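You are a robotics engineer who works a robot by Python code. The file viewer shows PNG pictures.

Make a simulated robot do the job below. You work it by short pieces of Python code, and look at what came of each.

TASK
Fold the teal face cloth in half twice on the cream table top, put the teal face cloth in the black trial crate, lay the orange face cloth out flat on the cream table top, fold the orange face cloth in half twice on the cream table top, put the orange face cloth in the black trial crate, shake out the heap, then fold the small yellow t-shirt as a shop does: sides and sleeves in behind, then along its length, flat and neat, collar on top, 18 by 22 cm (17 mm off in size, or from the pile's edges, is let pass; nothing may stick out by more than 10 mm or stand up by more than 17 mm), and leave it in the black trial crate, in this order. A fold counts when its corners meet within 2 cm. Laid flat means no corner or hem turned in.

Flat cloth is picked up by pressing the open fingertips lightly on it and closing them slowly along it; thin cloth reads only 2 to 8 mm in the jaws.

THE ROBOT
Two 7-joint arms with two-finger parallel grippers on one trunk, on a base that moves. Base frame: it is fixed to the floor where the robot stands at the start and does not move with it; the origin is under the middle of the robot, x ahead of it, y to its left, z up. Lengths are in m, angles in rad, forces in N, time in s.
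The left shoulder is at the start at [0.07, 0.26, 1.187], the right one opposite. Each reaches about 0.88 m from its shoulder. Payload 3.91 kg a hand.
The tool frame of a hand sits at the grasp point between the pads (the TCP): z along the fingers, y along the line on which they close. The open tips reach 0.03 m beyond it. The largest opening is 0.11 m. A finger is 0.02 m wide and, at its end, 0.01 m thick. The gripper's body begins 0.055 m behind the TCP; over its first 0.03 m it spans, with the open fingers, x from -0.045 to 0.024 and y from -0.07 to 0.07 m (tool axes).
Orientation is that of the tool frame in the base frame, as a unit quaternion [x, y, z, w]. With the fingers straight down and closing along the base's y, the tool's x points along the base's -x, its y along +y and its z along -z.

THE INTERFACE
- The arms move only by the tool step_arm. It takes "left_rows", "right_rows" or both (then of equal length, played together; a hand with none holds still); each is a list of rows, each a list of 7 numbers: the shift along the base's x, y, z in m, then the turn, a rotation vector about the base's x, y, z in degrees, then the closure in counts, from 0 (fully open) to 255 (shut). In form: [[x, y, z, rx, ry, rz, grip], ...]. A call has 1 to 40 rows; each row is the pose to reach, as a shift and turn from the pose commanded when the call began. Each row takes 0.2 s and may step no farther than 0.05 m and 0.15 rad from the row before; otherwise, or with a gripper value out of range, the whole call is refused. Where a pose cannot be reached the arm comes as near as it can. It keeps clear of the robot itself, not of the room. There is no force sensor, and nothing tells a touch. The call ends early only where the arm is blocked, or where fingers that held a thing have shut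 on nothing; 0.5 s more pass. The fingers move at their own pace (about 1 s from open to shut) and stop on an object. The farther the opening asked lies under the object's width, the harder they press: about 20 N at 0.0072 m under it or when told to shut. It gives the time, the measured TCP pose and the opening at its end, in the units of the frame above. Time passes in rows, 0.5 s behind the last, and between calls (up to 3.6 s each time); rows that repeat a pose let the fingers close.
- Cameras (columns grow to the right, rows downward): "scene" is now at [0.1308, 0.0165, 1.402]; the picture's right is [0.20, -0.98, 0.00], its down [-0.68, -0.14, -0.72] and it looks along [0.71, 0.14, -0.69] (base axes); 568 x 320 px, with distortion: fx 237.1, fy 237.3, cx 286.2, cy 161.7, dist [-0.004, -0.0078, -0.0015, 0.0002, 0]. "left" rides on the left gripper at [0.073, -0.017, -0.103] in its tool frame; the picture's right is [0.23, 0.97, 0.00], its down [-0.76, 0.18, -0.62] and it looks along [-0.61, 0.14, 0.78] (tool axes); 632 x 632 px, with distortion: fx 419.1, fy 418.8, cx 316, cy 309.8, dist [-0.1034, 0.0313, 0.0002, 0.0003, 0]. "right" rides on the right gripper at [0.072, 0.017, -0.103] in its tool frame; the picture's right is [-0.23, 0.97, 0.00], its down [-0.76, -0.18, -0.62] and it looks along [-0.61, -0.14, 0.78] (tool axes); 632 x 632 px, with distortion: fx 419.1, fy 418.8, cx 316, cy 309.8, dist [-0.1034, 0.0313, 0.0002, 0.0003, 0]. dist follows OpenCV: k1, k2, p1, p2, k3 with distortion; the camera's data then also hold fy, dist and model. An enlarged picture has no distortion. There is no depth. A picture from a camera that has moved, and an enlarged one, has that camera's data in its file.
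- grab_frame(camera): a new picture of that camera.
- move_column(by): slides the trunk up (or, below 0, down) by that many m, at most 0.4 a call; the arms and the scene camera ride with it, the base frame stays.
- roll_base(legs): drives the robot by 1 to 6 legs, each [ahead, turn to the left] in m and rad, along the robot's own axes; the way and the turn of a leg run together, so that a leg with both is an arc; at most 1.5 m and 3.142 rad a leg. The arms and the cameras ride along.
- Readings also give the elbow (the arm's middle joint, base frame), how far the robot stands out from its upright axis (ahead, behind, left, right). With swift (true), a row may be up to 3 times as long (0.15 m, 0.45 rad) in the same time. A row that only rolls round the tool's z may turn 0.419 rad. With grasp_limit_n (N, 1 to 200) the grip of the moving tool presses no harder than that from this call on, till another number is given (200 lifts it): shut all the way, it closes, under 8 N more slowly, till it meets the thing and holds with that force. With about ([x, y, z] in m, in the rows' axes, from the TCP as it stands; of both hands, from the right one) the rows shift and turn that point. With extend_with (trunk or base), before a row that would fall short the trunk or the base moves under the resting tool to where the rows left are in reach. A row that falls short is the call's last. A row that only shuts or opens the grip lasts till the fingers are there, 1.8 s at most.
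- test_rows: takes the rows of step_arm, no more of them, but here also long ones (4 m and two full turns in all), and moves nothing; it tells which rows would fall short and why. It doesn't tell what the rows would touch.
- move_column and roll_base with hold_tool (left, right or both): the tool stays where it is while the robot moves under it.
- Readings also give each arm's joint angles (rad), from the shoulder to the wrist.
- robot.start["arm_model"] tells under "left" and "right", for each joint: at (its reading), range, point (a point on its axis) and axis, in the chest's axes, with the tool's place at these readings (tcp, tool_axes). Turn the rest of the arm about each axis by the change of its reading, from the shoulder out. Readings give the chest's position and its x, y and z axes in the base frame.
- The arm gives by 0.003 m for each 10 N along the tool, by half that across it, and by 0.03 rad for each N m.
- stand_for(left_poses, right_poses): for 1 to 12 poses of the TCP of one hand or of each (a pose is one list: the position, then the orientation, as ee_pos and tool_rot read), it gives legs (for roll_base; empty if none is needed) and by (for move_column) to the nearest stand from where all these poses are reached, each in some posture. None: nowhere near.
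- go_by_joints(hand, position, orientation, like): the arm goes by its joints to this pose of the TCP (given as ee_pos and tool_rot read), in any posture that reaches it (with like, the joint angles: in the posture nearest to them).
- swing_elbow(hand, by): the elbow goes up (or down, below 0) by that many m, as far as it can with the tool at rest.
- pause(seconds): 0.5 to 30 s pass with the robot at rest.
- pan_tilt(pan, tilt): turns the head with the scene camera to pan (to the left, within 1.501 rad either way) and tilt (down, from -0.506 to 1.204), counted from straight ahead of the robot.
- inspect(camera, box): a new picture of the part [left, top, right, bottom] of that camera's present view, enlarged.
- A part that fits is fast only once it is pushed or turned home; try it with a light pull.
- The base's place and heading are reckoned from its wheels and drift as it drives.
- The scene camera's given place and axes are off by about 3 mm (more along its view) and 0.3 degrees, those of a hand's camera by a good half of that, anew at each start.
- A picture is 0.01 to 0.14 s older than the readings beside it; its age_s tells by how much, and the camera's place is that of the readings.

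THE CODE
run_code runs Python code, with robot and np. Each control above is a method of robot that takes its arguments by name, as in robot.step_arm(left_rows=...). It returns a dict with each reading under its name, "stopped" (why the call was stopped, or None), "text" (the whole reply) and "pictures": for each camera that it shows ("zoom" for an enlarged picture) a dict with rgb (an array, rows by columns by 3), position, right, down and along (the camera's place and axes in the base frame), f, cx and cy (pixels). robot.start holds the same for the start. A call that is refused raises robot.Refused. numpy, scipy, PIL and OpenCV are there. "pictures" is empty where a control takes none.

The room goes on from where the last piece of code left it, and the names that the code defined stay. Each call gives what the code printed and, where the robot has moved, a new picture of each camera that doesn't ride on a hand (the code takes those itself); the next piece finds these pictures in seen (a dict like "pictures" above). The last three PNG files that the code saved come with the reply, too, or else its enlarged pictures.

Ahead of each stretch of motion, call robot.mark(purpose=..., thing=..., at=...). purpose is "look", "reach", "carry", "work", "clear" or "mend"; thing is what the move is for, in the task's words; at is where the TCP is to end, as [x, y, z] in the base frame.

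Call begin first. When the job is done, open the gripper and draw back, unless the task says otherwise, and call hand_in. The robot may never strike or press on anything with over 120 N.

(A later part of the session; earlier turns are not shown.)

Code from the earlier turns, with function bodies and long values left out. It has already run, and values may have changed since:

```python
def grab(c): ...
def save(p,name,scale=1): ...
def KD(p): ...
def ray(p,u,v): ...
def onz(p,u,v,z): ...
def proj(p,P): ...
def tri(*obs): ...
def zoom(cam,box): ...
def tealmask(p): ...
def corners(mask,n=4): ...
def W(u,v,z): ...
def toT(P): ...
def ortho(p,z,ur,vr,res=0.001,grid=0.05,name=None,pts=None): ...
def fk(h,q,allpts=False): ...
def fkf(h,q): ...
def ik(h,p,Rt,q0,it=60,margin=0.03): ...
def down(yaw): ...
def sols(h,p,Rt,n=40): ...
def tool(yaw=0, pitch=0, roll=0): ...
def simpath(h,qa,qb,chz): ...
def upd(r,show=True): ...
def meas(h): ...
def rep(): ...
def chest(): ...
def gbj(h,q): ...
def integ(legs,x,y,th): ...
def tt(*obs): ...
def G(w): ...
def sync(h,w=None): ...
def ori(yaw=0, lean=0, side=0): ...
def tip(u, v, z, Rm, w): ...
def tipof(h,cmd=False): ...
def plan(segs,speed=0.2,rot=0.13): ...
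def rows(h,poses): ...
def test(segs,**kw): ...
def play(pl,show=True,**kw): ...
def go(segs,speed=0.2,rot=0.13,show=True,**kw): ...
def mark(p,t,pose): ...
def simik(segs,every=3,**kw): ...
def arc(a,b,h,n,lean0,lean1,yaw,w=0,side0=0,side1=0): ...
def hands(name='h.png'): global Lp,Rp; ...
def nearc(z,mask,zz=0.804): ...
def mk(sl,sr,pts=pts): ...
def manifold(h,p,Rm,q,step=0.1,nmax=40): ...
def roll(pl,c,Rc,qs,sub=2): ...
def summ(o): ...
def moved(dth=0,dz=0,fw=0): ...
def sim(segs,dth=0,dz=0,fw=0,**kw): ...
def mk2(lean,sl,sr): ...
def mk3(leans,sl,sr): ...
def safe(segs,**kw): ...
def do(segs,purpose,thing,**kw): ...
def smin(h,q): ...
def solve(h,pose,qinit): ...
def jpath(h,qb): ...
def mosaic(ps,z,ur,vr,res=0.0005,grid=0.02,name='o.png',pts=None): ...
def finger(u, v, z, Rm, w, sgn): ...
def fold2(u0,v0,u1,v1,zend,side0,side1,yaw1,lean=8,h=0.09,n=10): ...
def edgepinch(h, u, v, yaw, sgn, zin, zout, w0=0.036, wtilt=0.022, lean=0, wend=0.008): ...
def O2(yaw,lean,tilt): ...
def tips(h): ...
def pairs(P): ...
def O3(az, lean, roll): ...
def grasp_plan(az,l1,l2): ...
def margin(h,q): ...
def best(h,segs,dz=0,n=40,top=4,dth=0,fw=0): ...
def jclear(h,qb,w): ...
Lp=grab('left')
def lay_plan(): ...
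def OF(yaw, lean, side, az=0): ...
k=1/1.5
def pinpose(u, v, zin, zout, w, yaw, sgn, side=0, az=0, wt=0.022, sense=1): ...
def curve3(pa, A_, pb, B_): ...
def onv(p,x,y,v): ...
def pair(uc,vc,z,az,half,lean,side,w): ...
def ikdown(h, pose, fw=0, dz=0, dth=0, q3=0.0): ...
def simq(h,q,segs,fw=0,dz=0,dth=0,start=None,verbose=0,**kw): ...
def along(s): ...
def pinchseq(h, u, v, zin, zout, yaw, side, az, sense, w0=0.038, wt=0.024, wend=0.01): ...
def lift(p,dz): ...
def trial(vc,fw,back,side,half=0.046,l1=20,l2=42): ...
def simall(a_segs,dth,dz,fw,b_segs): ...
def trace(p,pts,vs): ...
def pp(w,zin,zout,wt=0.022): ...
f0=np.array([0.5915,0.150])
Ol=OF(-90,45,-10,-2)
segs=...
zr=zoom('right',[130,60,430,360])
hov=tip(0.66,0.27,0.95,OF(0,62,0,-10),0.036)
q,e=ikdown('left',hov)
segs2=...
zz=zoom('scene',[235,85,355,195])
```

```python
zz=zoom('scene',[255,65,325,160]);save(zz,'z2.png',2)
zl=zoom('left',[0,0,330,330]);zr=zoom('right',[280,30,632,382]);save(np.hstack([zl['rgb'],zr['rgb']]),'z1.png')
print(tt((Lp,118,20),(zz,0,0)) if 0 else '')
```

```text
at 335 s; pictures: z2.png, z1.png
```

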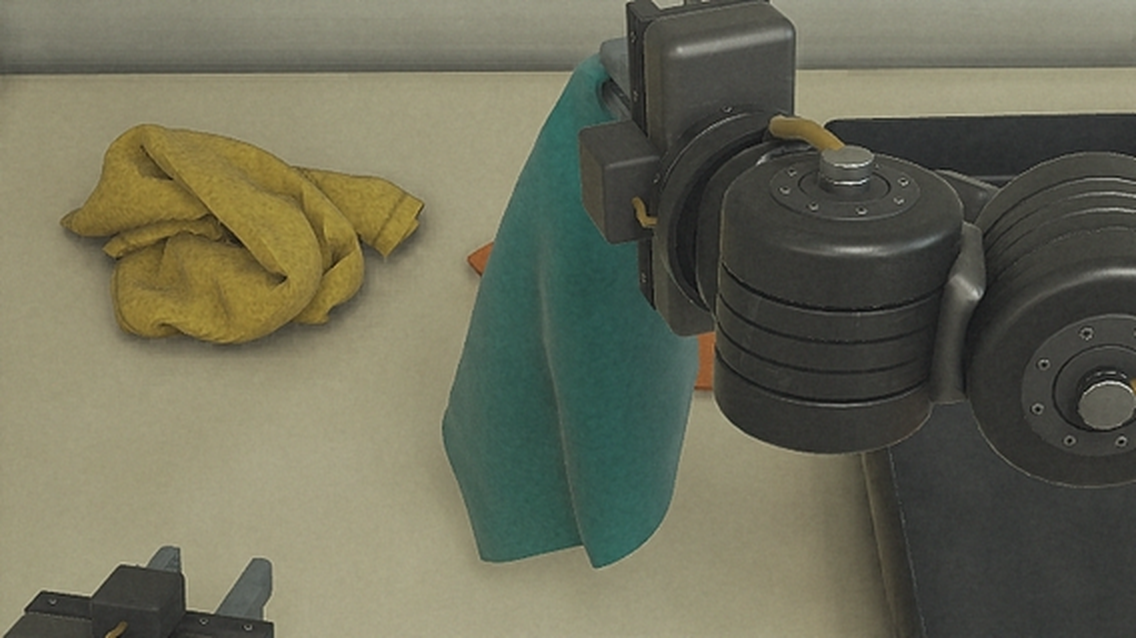

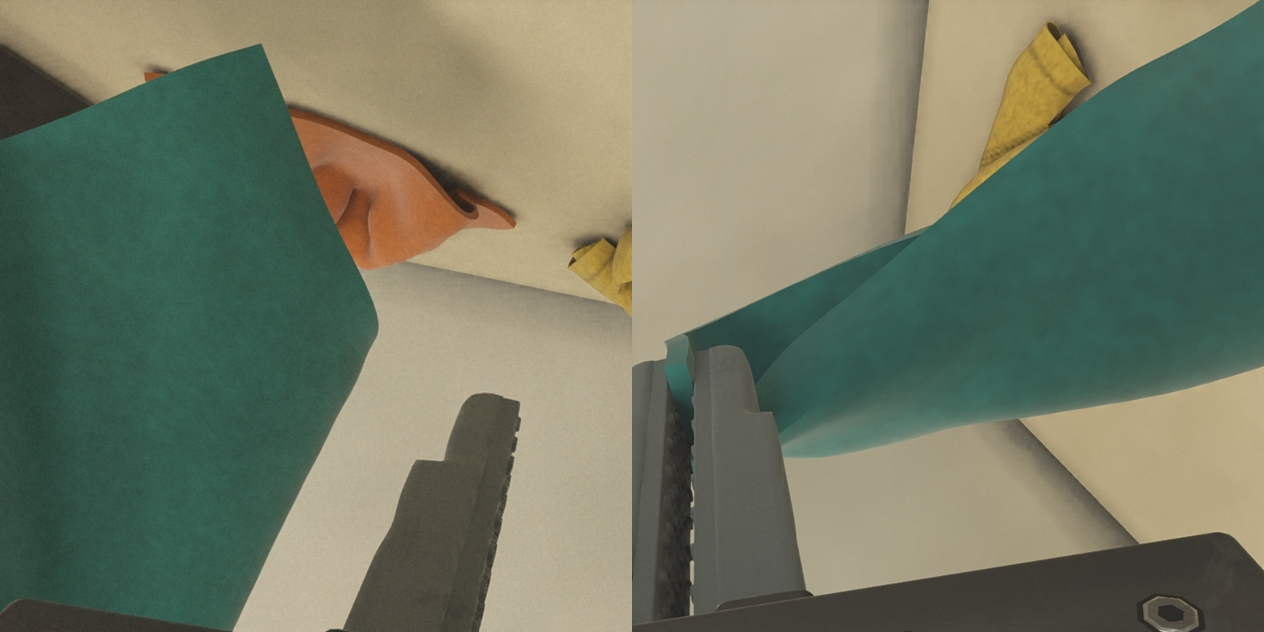

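```python
segs=[dict(R=tip(0.75,0.08,1.19,OF(20,72,0,18),0),rot=0.2),dict(R=tip(0.76,0.09,1.19,OF(-55,72,0,20),0),rot=0.16)]
do(segs,'mend','teal face cloth')
hands()
zz=zoom('scene',[235,85,355,185]);save(zz,'z2.png',2)
```

```text
r q2min 0.11 elb v -0.281..-0.172 q5 0.05..0.14 q6 -1.12..-0.96 q7 0.04..1.39 emax 0.0001 end [ 0.6    0.109 -0.682  1.733  0.049 -0.96   1.394]
16 rows: every row is in reach
l tcpT [0.6344, 0.275, 0.9642] w 0.0369 elbT [0.159 0.329 1.044] q [-0.012, -0.113, -0.058, 1.707, -0.047, -0.627, -0.12]
r tcpT [0.7331, 0.0802, 1.1994] w 0.0034 elbT [ 0.359 -0.174  1.122] q [0.604, 0.113, -0.686, 1.737, 0.045, -0.963, 1.405]
t 340.3 base [0.0346, 0.1222, 0.188] chest [0.0355, 0.1236, 1.4196] out [0.71, 0.28, 0.32, 0.35]
r tip [0.7599, 0.09, 1.1901] err [-0.1  0.   0.1]
at 342 s; pictures: scene, h.png, z2.png
```

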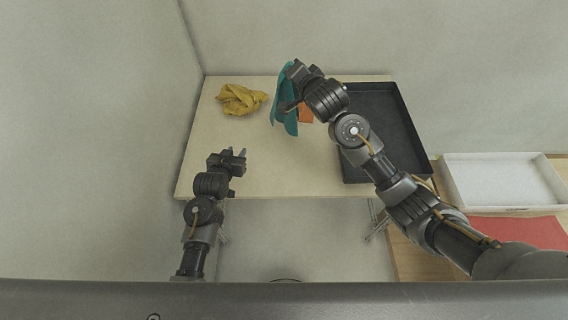

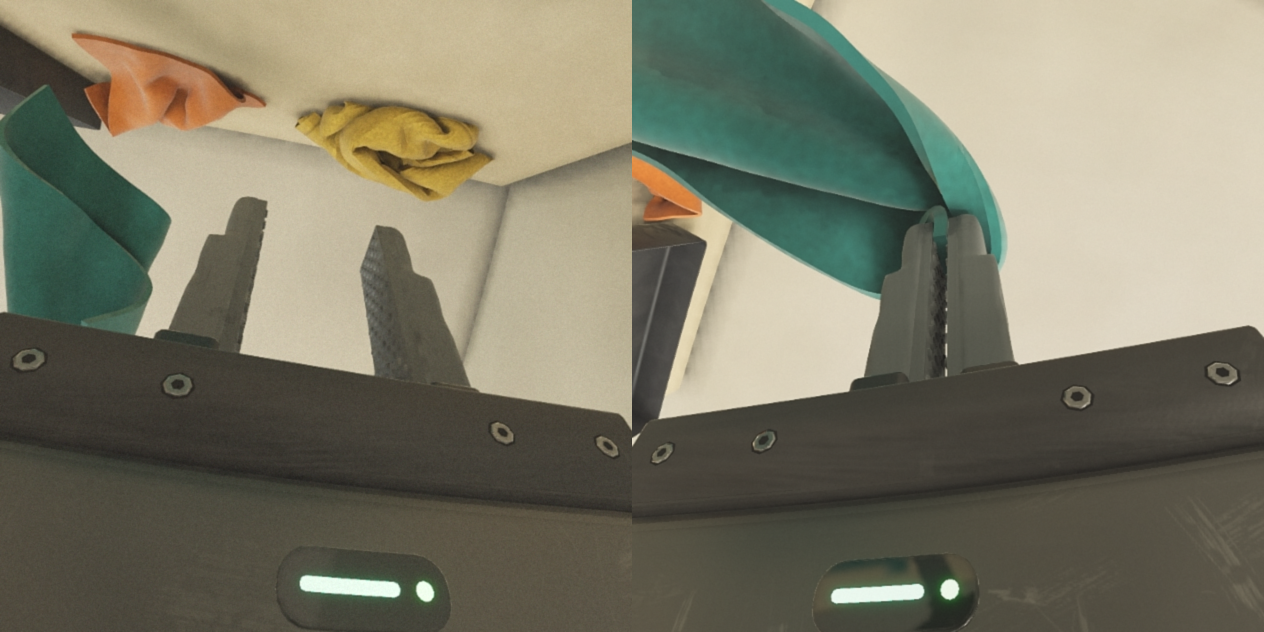

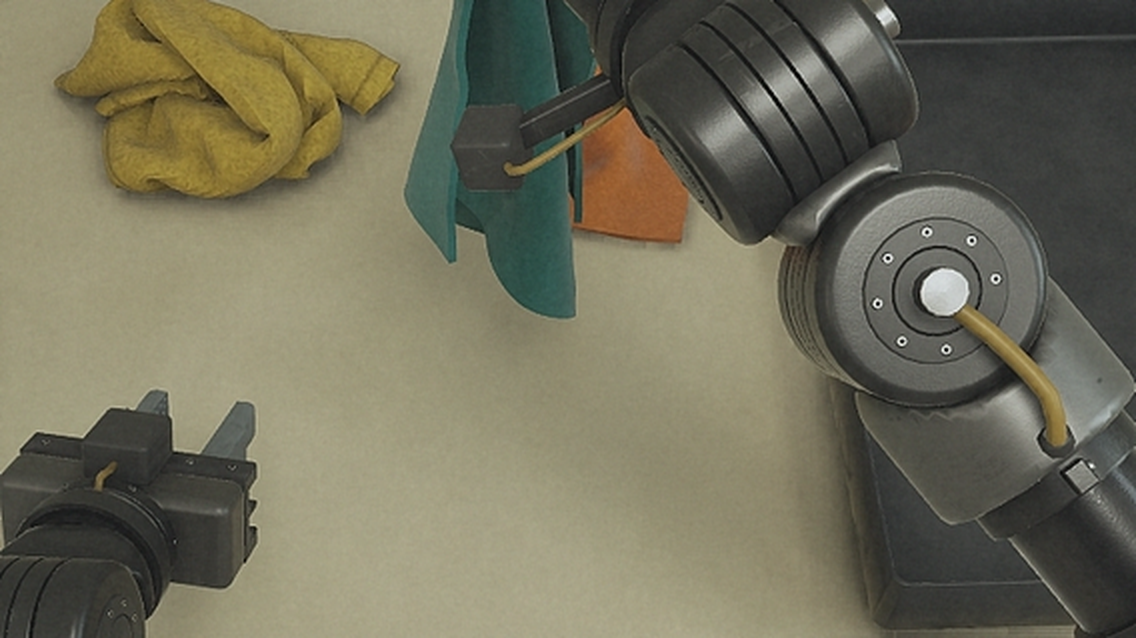

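```python
zl=zoom('left',[0,150,240,390]);zz=zoom('scene',[262,100,312,145]);save(zz,'z2.png',2);save(zl,'z1.png',1.5)
```

```text
at 345 s; pictures: z2.png, z1.png
```

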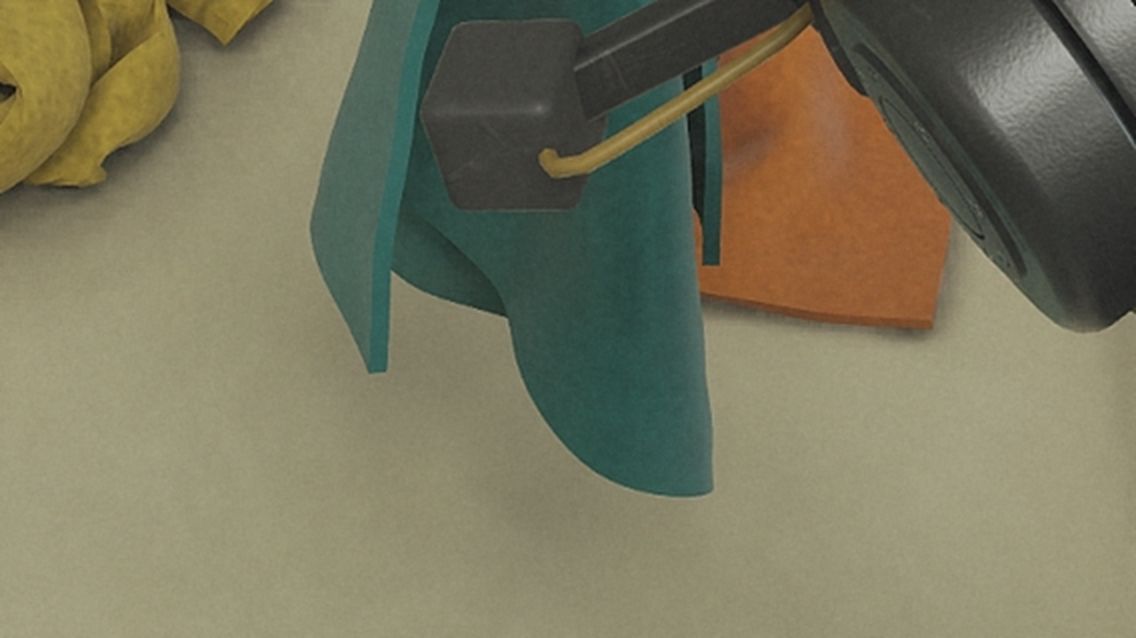

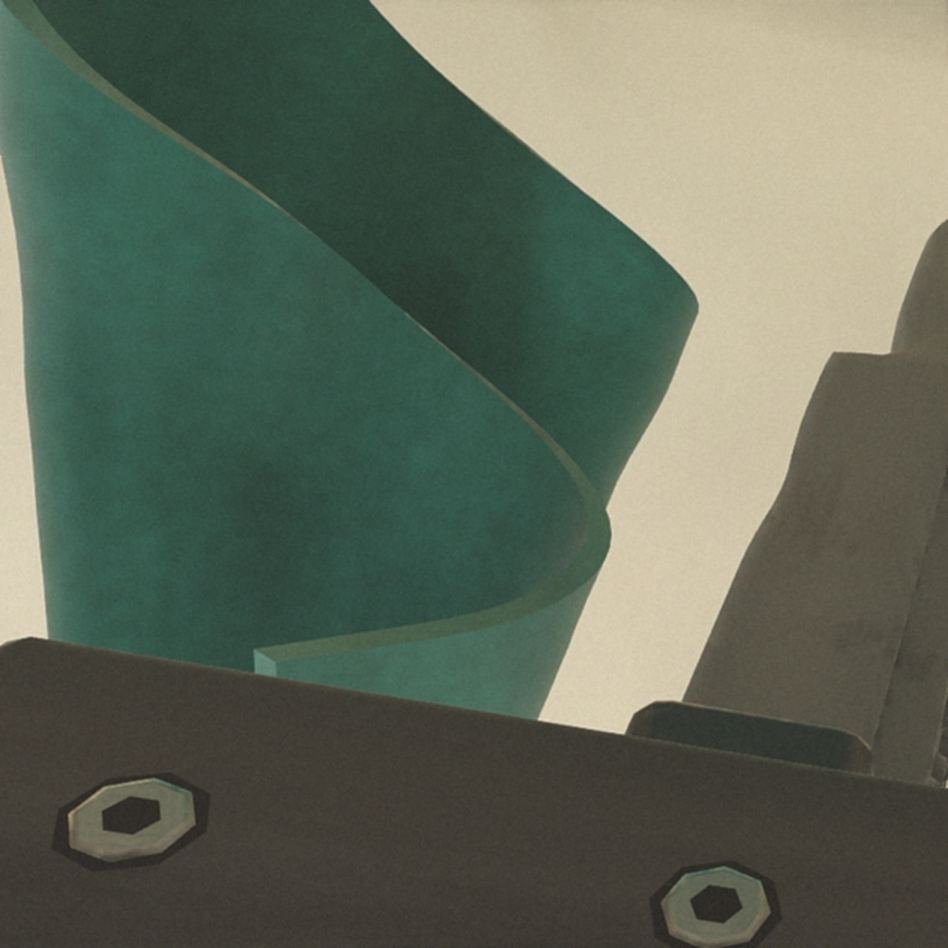

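```python
c_,e_=tt((zl,265*k,655*k),(zz,378/2,372/2));print(c_,e_)
curve3(zl,[(400*k,635*k),(530*k,610*k),(600*k,545*k)],zz,np.array([(370,372),(345,320),(320,270),(311,225)])/2)
Rl=OF(0,74,0,5)
segs=[dict(L=tip(0.66,0.19,0.985,OF(0,70,0,-3),0.04)),dict(L=tip(c_[0]-0.03,c_[1]-0.002,c_[2]+0.022,Rl,0.04))]
safe(segs+[dict(L=tip(c_[0]+0.028,c_[1]+0.003,c_[2]+0.006,Rl,0.04))])
```

```text
[0.707 0.146 1.014] [0. 0.]
[0.724 0.154 1.012] e 0.0000 62
[0.747 0.161 1.01 ] e 0.0000 151
[0.764 0.164 1.001] e 0.0000 188
   l q2min -0.37 elb v 0.222..0.300 q5 0.09..0.69 q6 -0.57..-0.25 q7 -0.41..-0.22 emax 0.0001 end [ 0.233 -0.363 -0.378  1.335  0.623 -0.249 -0.276]
7 rows: every row is in reach
at 345 s; pictures: scene
```

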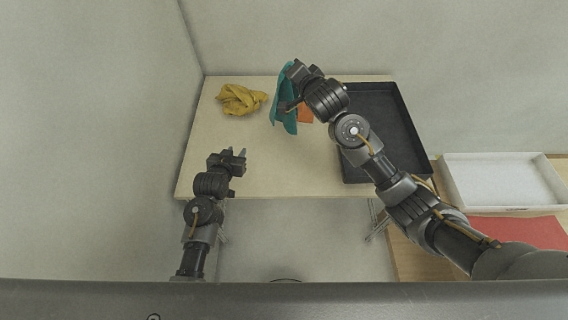

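```python
Rl=OF(0,80,0,8)
segs=[dict(L=tip(0.655,0.19,1.0,OF(0,74,0,0),0.04)),dict(L=tip(0.68,0.144,1.032,Rl,0.04))]
do(segs,'mend','teal face cloth')
zl=zoom('left',[150,60,430,340]); zz=zoom('scene',[255,105,305,150])
save(zz,'z2.png',2);save(zl,'z1.png',1.5)
```

```text
l q2min -0.37 elb v 0.222..0.296 q5 0.11..0.70 q6 -0.54..-0.10 q7 -0.39..-0.23 emax 0.0002 end [ 0.087 -0.371 -0.475  1.451  0.704 -0.096 -0.309]
5 rows: every row is in reach
l tcpT [0.6509, 0.1388, 1.0377] w 0.0397 elbT [0.268 0.304 1.072] q [0.332, -0.108, -1.037, 1.358, 1.166, -0.405, 0.044]
r tcpT [0.7329, 0.0802, 1.1995] w 0.0037 elbT [ 0.36  -0.174  1.122] q [0.604, 0.115, -0.686, 1.737, 0.045, -0.962, 1.405]
t 347.6 base [0.0346, 0.1222, 0.188] chest [0.0354, 0.1234, 1.4197] out [0.71, 0.28, 0.32, 0.35]
l tip [0.6801, 0.1428, 1.0325] err [ 0.1 -1.2  0.5]
at 348 s; pictures: scene, z2.png, z1.png
```

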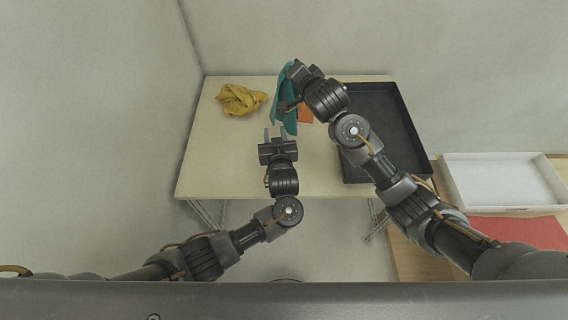

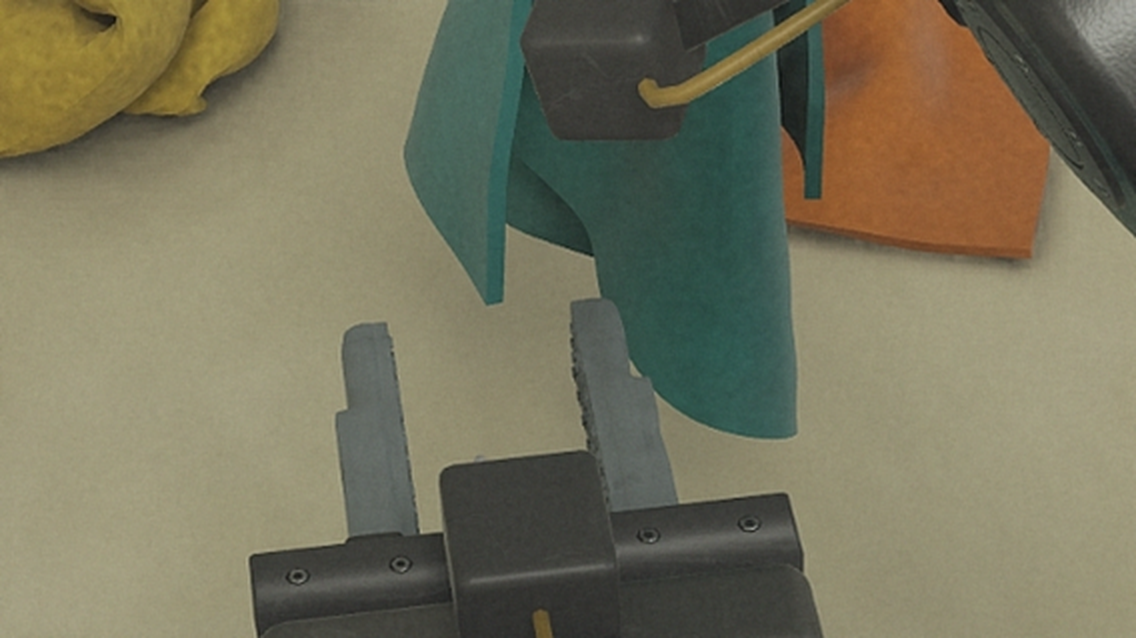

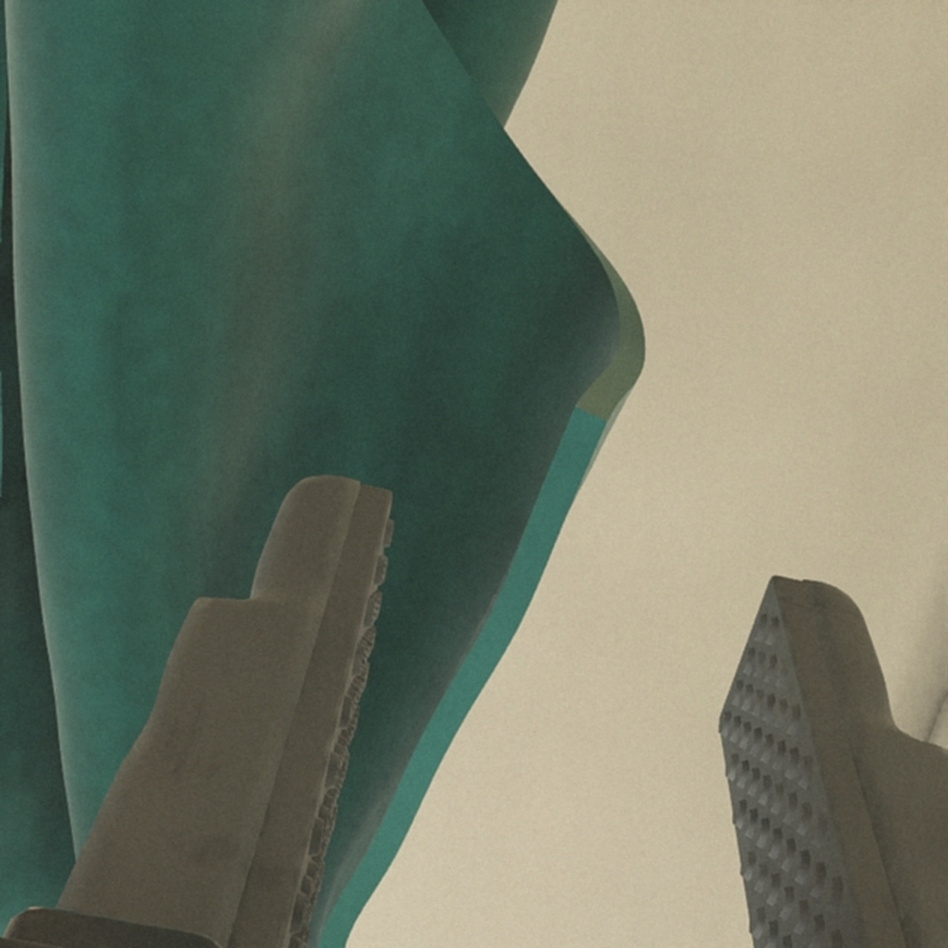

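```python
c_,e_=tt((zl,590*k,412*k),(zz,495/2,303/2));print(c_,e_)
pg=tip(0.733,0.152,1.025,Rl,0.036);pc=list(pg);pc[2]=0
ok=do([dict(L=pg,v=0.08),dict(L=pc,n=1)],'mend','teal face cloth')
zl=zoom('left',[200,120,420,340]); zz=zoom('scene',[255,100,305,145])
save(zz,'z2.png',2);save(zl,'z1.png',1.5)
```

```text
[0.705 0.144 1.015] [0.003 0.003]
   l q2min -0.12 elb v 0.298..0.303 q5 1.04..1.14 q6 -0.41..-0.40 q7 0.08..0.18 emax 0.0000 end [ 0.424 -0.124 -0.968  1.175  1.039 -0.396  0.185]
5 rows: every row is in reach
l tcpT [0.7037, 0.1474, 1.0303] w 0.0031 elbT [0.299 0.298 1.087] q [0.417, -0.126, -0.956, 1.182, 1.028, -0.389, 0.175]
r tcpT [0.7329, 0.0802, 1.1995] w 0.0034 elbT [ 0.359 -0.174  1.122] q [0.604, 0.115, -0.686, 1.737, 0.044, -0.962, 1.405]
t 352.6 base [0.0346, 0.1222, 0.188] chest [0.0353, 0.1236, 1.4197] out [0.71, 0.28, 0.32, 0.35]
l tip [0.7329, 0.1513, 1.0251] err [-0.1 -0.7  0.1]
at 353 s; pictures: scene, z2.png, z1.png
```

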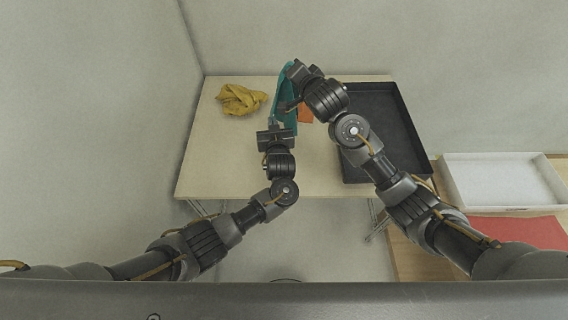

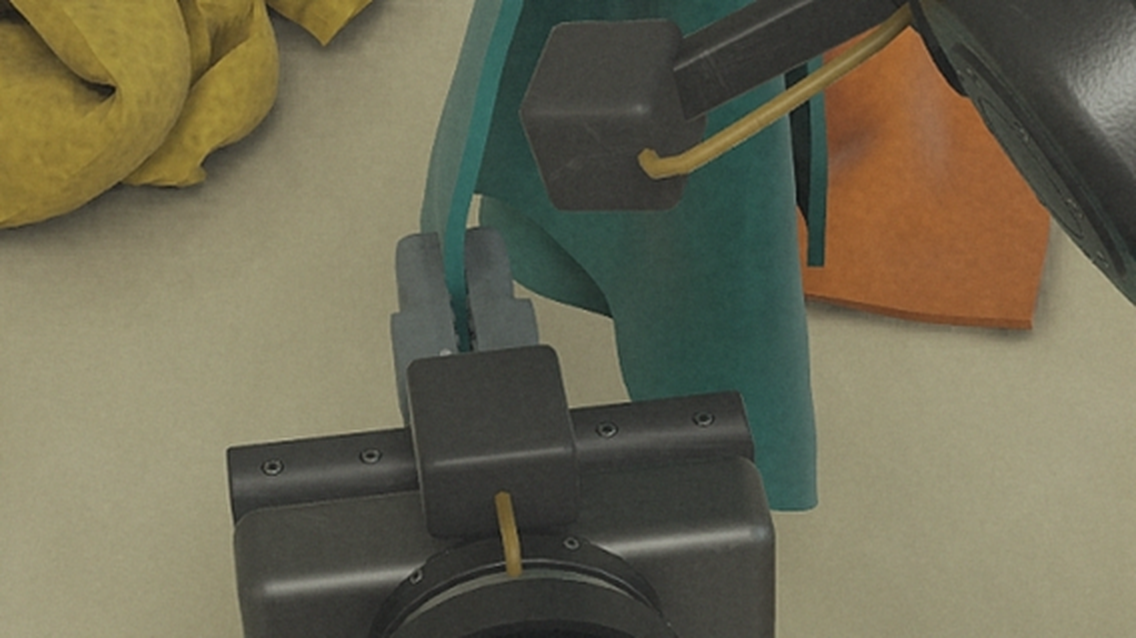

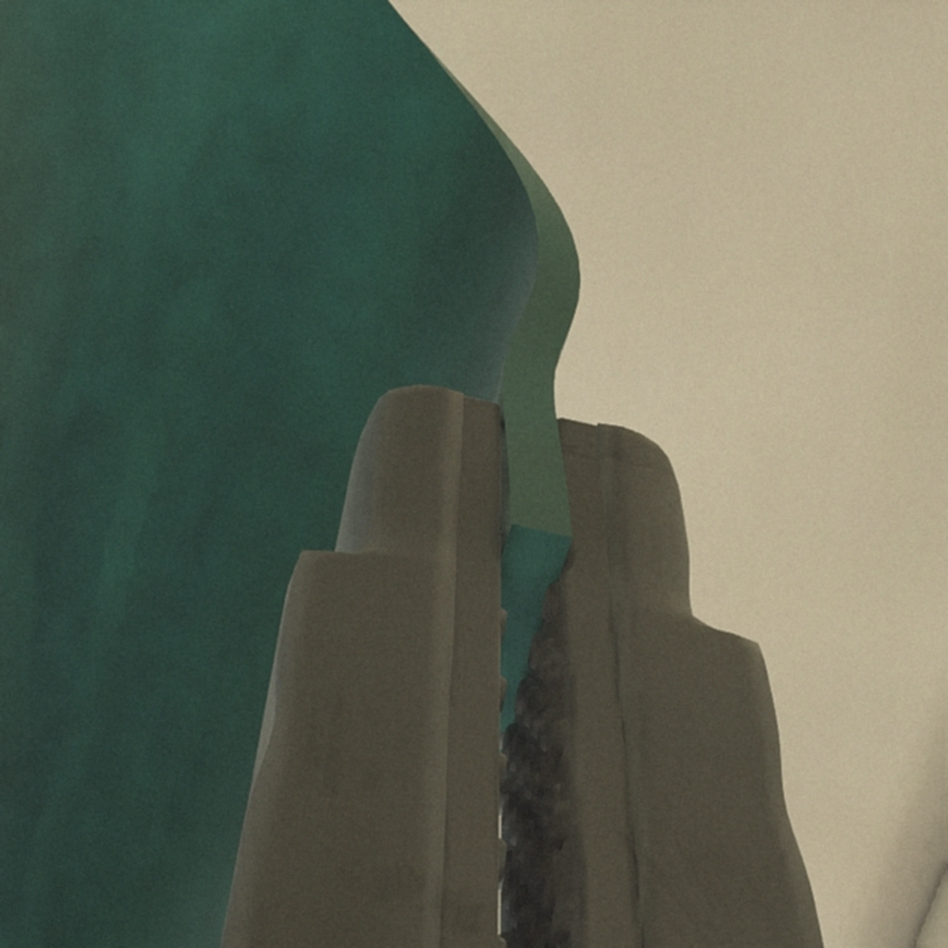

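```python
vL,vR=0.257,0.022
sp=[dict(L=tip(0.70,0.205,1.04,OF(-45,72,0,8),0),R=tip(0.70,0.06,1.16,OF(-80,68,0,40),0)),
    dict(L=tip(0.625,vL,1.075,OF(-90,63,0,6),0),R=tip(0.625,vR,1.075,OF(-105,62,0,64),0))]
lay=[dict(L=tip(0.63,vL,1.045,OF(-90,58,0,4),0),R=tip(0.63,vR,1.045,OF(-105,60,0,66),0),v=0.15),
     dict(L=tip(0.675,vL,0.995,OF(-90,50,0,2),0),R=tip(0.675,vR,0.995,OF(-105,58,0,68),0),v=0.15),
     dict(L=tip(0.72,vL,0.925,OF(-90,42,0),0),R=tip(0.72,vR,0.925,OF(-105,56,0,70),0),v=0.15)]
fo=[dict(L=tip(0.66,0.257,0.83,OF(-90,45,0,0),0),R=tip(0.64,0.016,0.83,OF(-90,45,0,82),0))]
safe(sp+lay+fo)
pl=plan(sp);print([round(float(np.linalg.norm((a_[0]+0.03*a_[1][:,2])-(b_[0]+0.03*b_[1][:,2]))),3) for a_,b_ in zip(pl['left'],pl['right'])])
```

```text
l q2min -0.09 elb v 0.311..0.418 q5 0.30..1.44 q6 -1.13..-0.45 q7 -2.10..0.06 emax 0.0002 end [ 0.183  0.049 -0.521  1.303  0.347 -0.721 -1.33 ]
   r q2min 0.10 elb v -0.253..-0.171 q5 -1.33..-0.11 q6 -0.96..0.20 q7 1.40..2.51 emax 0.0003 end [ 0.868  0.118 -0.923  0.244 -1.033  0.199  1.404]
25 rows: every row is in reach
[0.176, 0.176, 0.176, 0.178, 0.18, 0.184, 0.188, 0.188, 0.191, 0.196, 0.203, 0.212, 0.223, 0.235]
at 353 s; pictures: scene
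```

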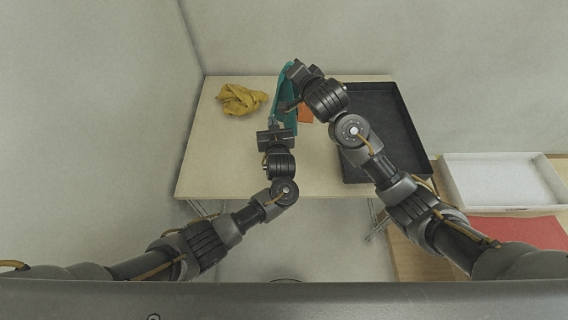

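```python
do(sp,'mend','teal face cloth')
hands()
zz=zoom('scene',[210,90,370,200]); save(zz,'z2.png',2)
```

```text
l q2min -0.09 elb v 0.311..0.418 q5 1.05..1.44 q6 -0.94..-0.45 q7 -2.10..0.06 emax 0.0001 end [ 0.274  0.094 -0.914  2.012  1.436 -0.917 -2.104]
   r q2min 0.10 elb v -0.253..-0.174 q5 -1.33..-0.11 q6 -0.96..-0.37 q7 1.50..2.51 emax 0.0002 end [ 0.443  0.287 -0.133  1.69  -1.333 -0.373  2.506]
14 rows: every row is in reach
l tcpT [0.597, 0.2467, 1.0899] w 0.0031 elbT [0.237 0.367 1.055] q [0.223, 0.047, -0.834, 2.028, 1.339, -0.913, -2.121]
r tcpT [0.6105, 0.0049, 1.0878] w 0.0034 elbT [ 0.311 -0.275  1.114] q [0.466, 0.361, -0.267, 1.695, -1.225, -0.295, 2.539]
t 356.1 base [0.0346, 0.1222, 0.188] chest [0.0352, 0.123, 1.4198] out [0.58, 0.28, 0.33, 0.46]
l tip [0.6236, 0.2487, 1.0761] err [-1.4 -8.3  1.1]
r tip [0.6215, 0.0292, 1.074] err [-3.5  7.2 -1. ]
at 357 s; pictures: scene, h.png, z2.png
```

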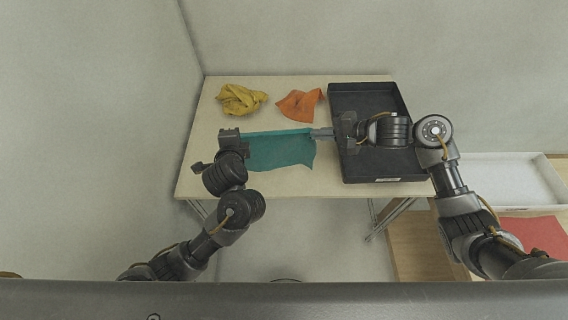

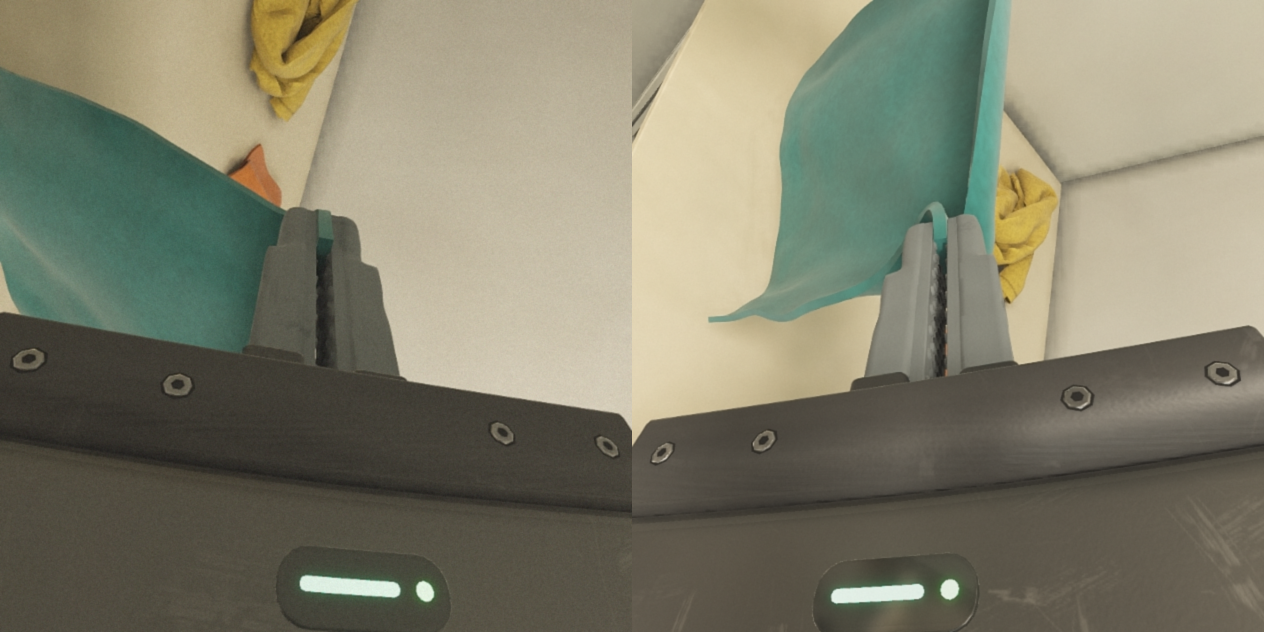

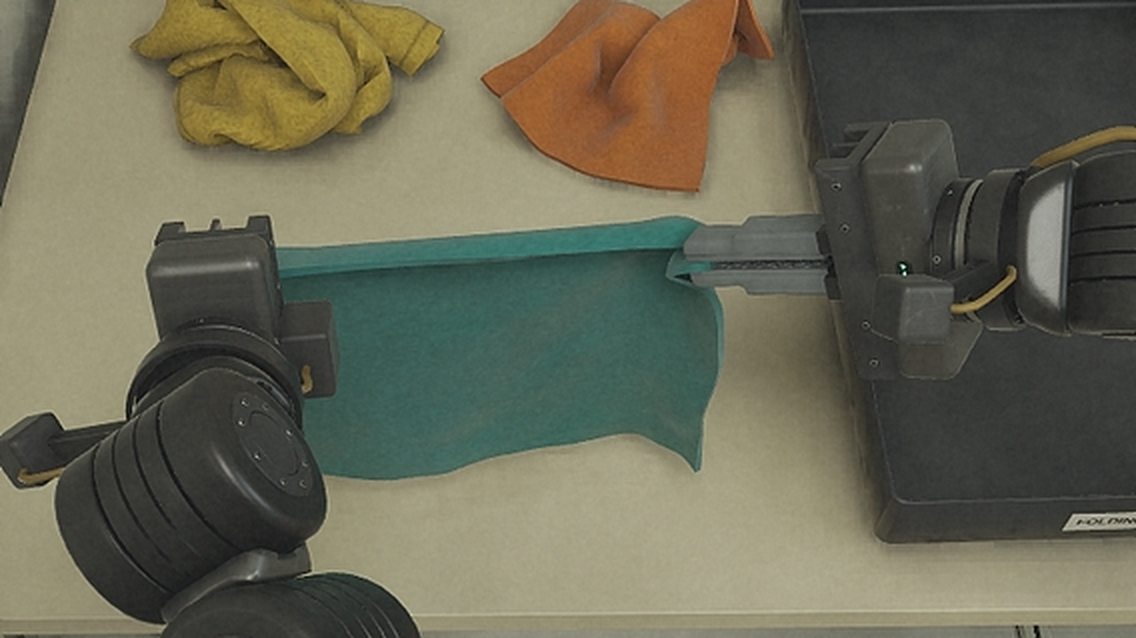

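```python
segs=[dict(L=tip(0.625,0.25,1.075,OF(-90,63,0,6),0),R=tip(0.625,0.045,1.078,OF(-95,62,0,58),0),n=1),
      dict(R=tip(0.635,0.045,1.08,OF(0,62,0,28),0),rot=0.14),dict(R=tip(0.625,0.03,1.075,OF(90,60,0,2),0),rot=0.14)]
do(segs,'mend','teal face cloth')
hands()
zz=zoom('scene',[210,90,370,200]); save(zz,'z2.png',2)
```

```text
l q2min 0.03 elb v 0.360..0.363 q5 1.35..1.36 q6 -0.89..-0.88 q7 -2.14..-2.13 emax 0.0000 end [ 0.225  0.031 -0.834  2.008  1.358 -0.883 -2.135]
   r q2min 0.33 elb v -0.299..-0.259 q5 -1.17..0.55 q6 -1.55..-0.39 q7 -0.06..2.50 emax 0.0003 end [ 1.264  0.354 -2.11   2.006  0.489 -1.553 -0.011]
23 rows: every row is in reach
l tcpT [0.5986, 0.2464, 1.0886] w 0.0031 elbT [0.228 0.347 1.053] q [0.195, -0.009, -0.778, 2.011, 1.311, -0.867, -2.166]
r tcpT [0.598, 0.0284, 1.0899] w 0.0031 elbT [ 0.469 -0.254  1.298] q [1.278, 0.342, -2.15, 2.007, 0.576, -1.56, -0.052]
t 364.9 base [0.0346, 0.1222, 0.188] chest [0.0353, 0.1234, 1.4199] out [0.57, 0.28, 0.33, 0.44]
l tip [0.6251, 0.2492, 1.0749] err [ 0.1 -0.8 -0.1]
r tip [0.624, 0.0292, 1.0749] err [-1.  -0.8 -0.1]
at 366 s; pictures: scene, h.png, z2.png
```

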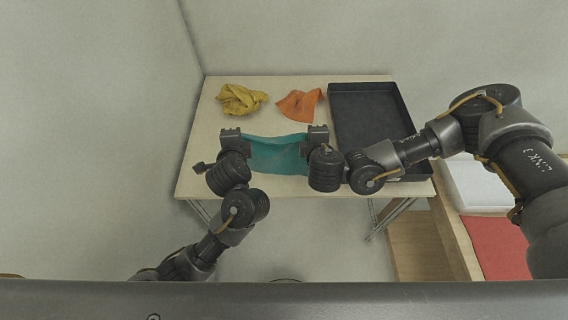

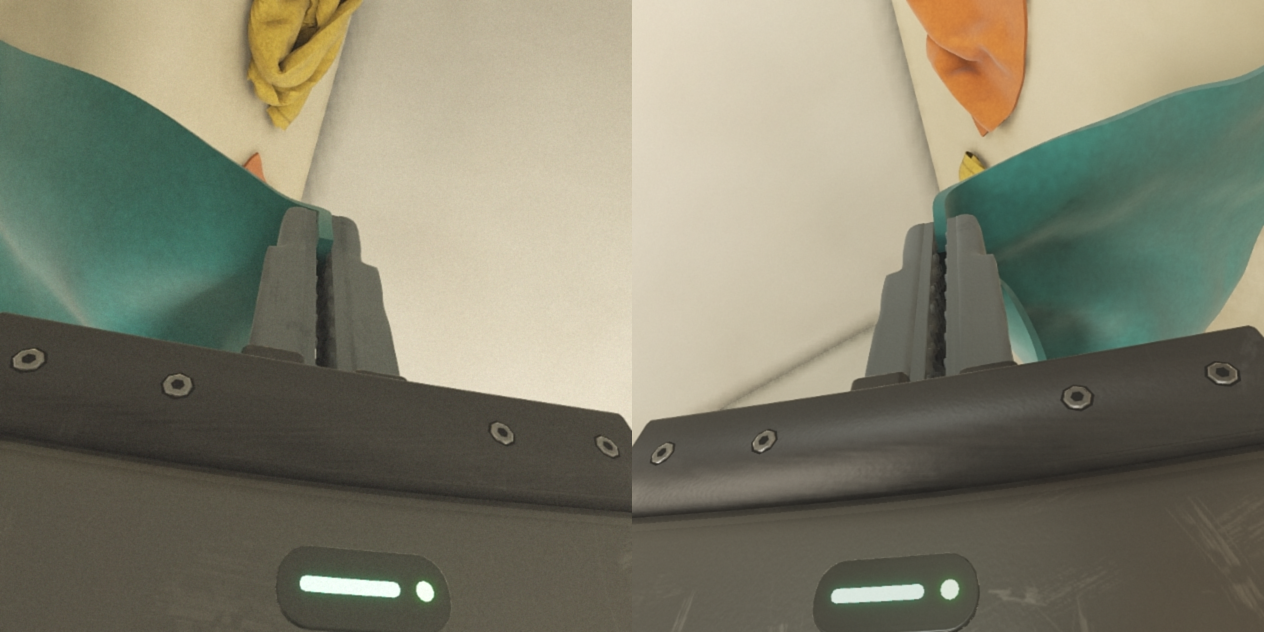

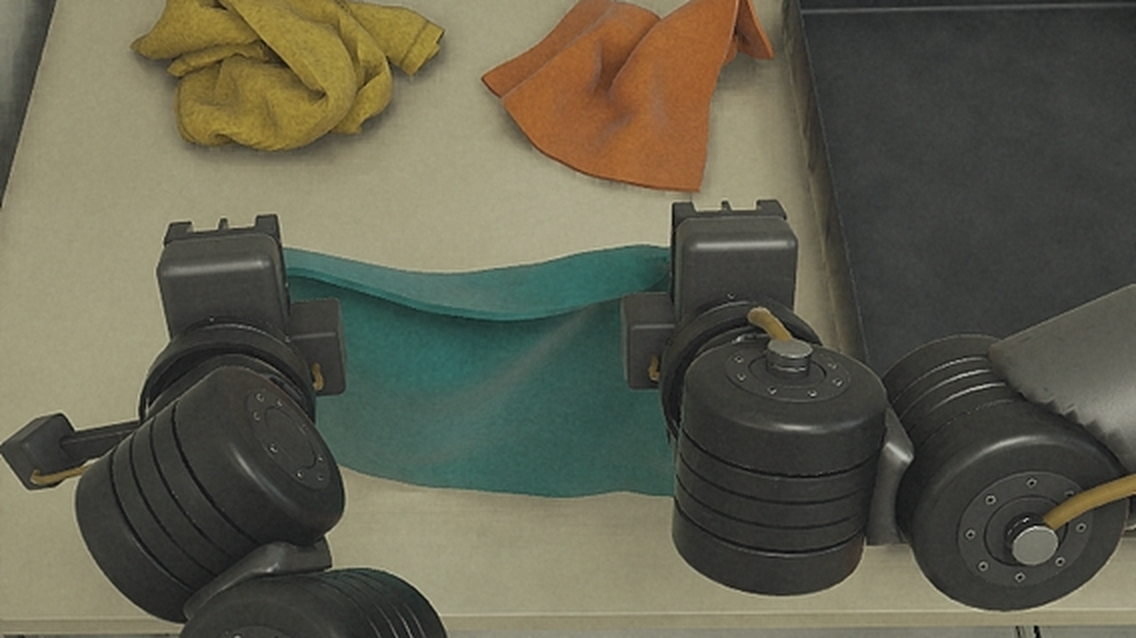

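```python
vL,vR=0.25,0.013
lay=[dict(L=tip(0.63,vL,1.07,OF(-90,58,0,3),0),R=tip(0.63,vR,1.07,OF(90,56,0,0),0),n=2),
     dict(L=tip(0.635,vL,1.04,OF(-90,55,0,2),0),R=tip(0.635,vR,1.04,OF(90,52,0,0),0),v=0.15),
     dict(L=tip(0.68,vL,0.99,OF(-90,50,0,1),0),R=tip(0.68,vR,0.99,OF(90,48,0,0),0),v=0.15),
     dict(L=tip(0.725,vL,0.925,OF(-90,42,0),0),R=tip(0.725,vR,0.925,OF(90,42,0,0),0),v=0.15)]
fo=[dict(L=tip(0.66,vL,0.83,OF(-90,45,0,0),0),R=tip(0.65,vR,0.83,OF(90,45,0,0),0))]
if safe(lay+fo): do(lay,'work','teal face cloth')
hands()
zz=zoom('scene',[220,125,350,205]); save(zz,'z2.png',2)
mosaic([zz],0.803,(0.55,0.82),(-0.05,0.32),res=0.0004)
```

```text
l q2min -0.05 elb v 0.341..0.376 q5 0.35..1.32 q6 -1.07..-0.69 q7 -2.23..-1.47 emax 0.0003 end [ 0.158 -0.035 -0.408  1.294  0.354 -0.687 -1.472]
   r q2min 0.17 elb v -0.284..-0.190 q5 0.05..0.57 q6 -1.54..-0.89 q7 -0.70..-0.18 emax 0.0002 end [ 0.452  0.213 -1.194  1.252  0.369 -0.888 -0.682]
13 rows: every row is in reach
   l q2min -0.05 elb v 0.341..0.376 q5 0.36..1.32 q6 -1.07..-0.94 q7 -2.23..-1.53 emax 0.0003 end [ 0.338 -0.048 -0.38   1.382  0.363 -1.001 -1.533]
   r q2min 0.17 elb v -0.284..-0.190 q5 0.05..0.57 q6 -1.54..-1.08 q7 -0.70..-0.18 emax 0.0002 end [ 0.566  0.17  -0.908  1.319  0.047 -1.076 -0.704]
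9 rows: every row is in reach
l tcpT [0.7058, 0.2495, 0.9467] w 0.0031 elbT [0.283 0.333 1.073] q [0.333, -0.073, -0.346, 1.377, 0.375, -0.99, -1.581]
r tcpT [0.7052, 0.0129, 0.9472] w 0.0031 elbT [ 0.344 -0.19   1.112] q [0.569, 0.171, -0.913, 1.319, 0.051, -1.077, -0.702]
t 369.8 base [0.0346, 0.1222, 0.188] chest [0.035, 0.1234, 1.4194] out [0.68, 0.28, 0.32, 0.38]
l tip [0.7259, 0.2495, 0.9244] err [ 0.9 -0.5 -0.6]
r tip [0.7253, 0.0128, 0.925] err [ 0.3 -0.2 -0. ]
at 370 s; pictures: scene, h.png, z2.png, o.png
```

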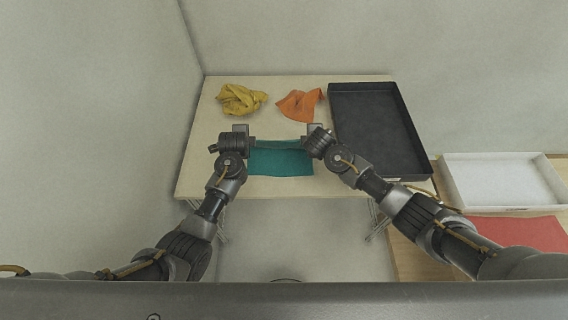

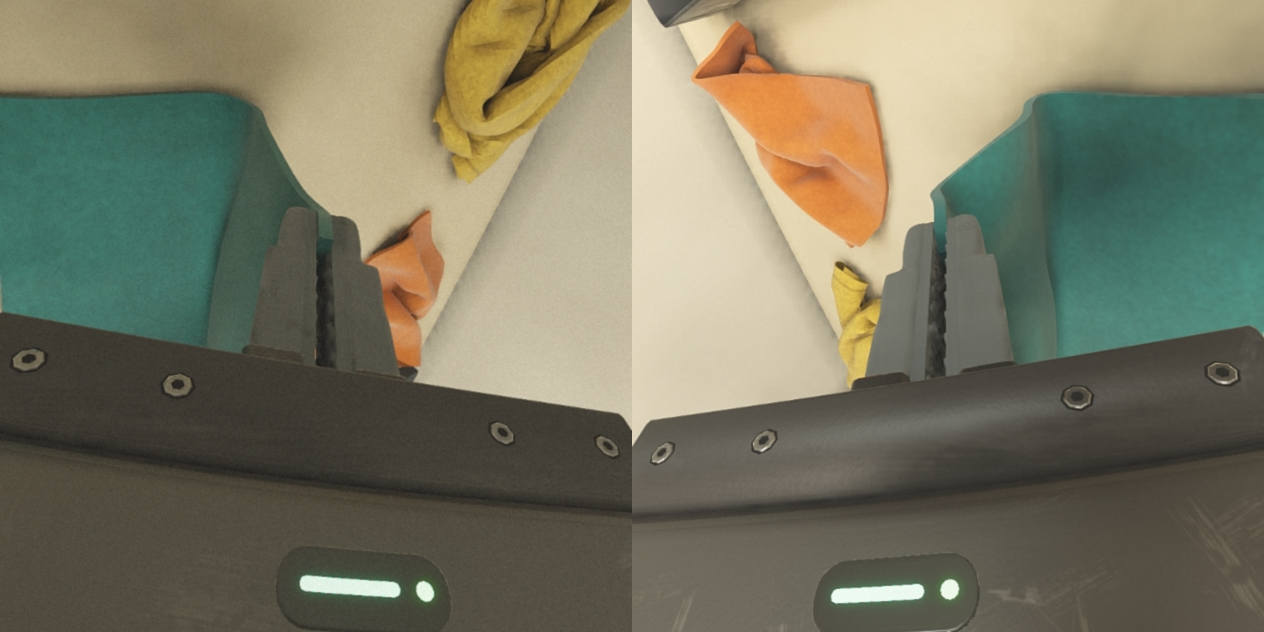

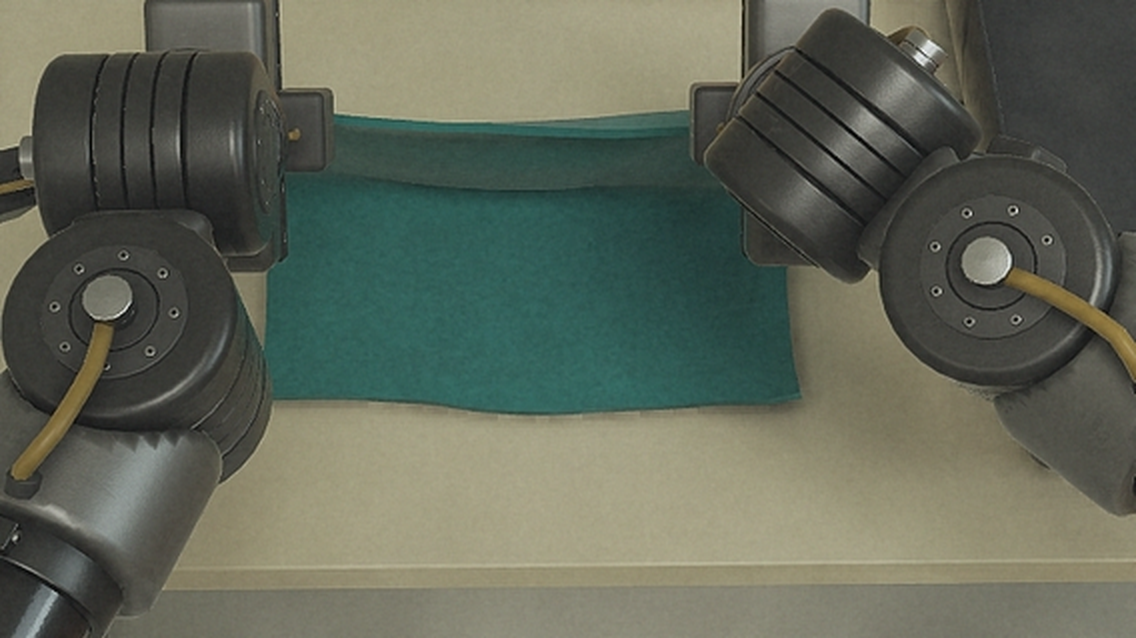

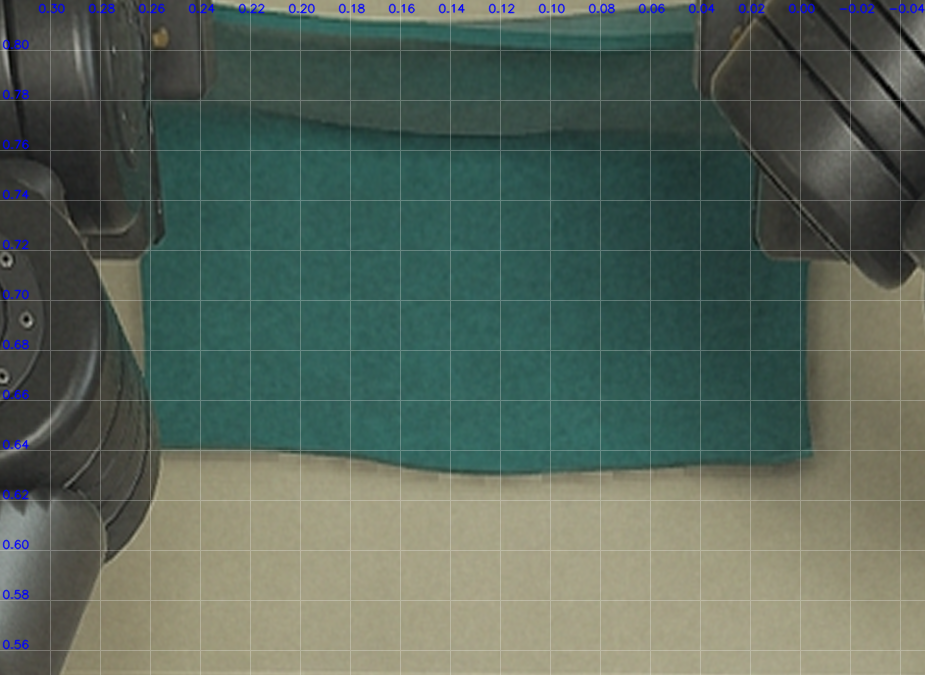

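```python
fo=[dict(L=tip(0.71,0.25,0.893,OF(-90,44,0,0),0),R=tip(0.70,0.012,0.897,OF(90,44,0,0),0),v=0.15),
    dict(L=tip(0.688,0.25,0.862,OF(-90,46,0,-1),0),R=tip(0.672,0.012,0.866,OF(90,46,0,0),0),v=0.12),
    dict(L=tip(0.677,0.25,0.832,OF(-90,48,0,-1),0),R=tip(0.658,0.012,0.834,OF(90,48,0,0),0),v=0.1)]
ok=do(fo,'work','teal face cloth')
hands()
zz=zoom('scene',[230,135,335,190]); save(zz,'z2.png',2)
zl=zoom('left',[180,90,460,370]);zr=zoom('right',[160,90,440,370])
save(np.hstack([zl['rgb'],zr['rgb']]),'z1.png')
```

```text
l q2min -0.07 elb v 0.334..0.339 q5 0.31..0.37 q6 -0.93..-0.60 q7 -1.57..-1.50 emax 0.0000 end [ 0.176 -0.059 -0.354  1.242  0.312 -0.6   -1.503]
   r q2min 0.19 elb v -0.209..-0.197 q5 0.11..0.43 q6 -1.05..-0.85 q7 -0.70..-0.68 emax 0.0000 end [ 0.466  0.213 -1.236  1.229  0.429 -0.849 -0.684]
6 rows: every row is in reach
l tcpT [0.6548, 0.2494, 0.8531] w 0.0031 elbT [0.227 0.337 1.054] q [0.175, -0.063, -0.349, 1.246, 0.312, -0.604, -1.511]
r tcpT [0.6353, 0.0118, 0.8539] w 0.0031 elbT [ 0.303 -0.201  1.088] q [0.464, 0.213, -1.234, 1.23, 0.429, -0.852, -0.684]
t 372.5 base [0.0346, 0.1222, 0.188] chest [0.0352, 0.1235, 1.4198] out [0.62, 0.28, 0.32, 0.39]
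l tip [0.6771, 0.249, 0.833] err [ 0.1 -1.   1. ]
r tip [0.6575, 0.0117, 0.8338] err [-0.5 -0.3 -0.2]
at 373 s; pictures: scene, h.png, z2.png, z1.png
```

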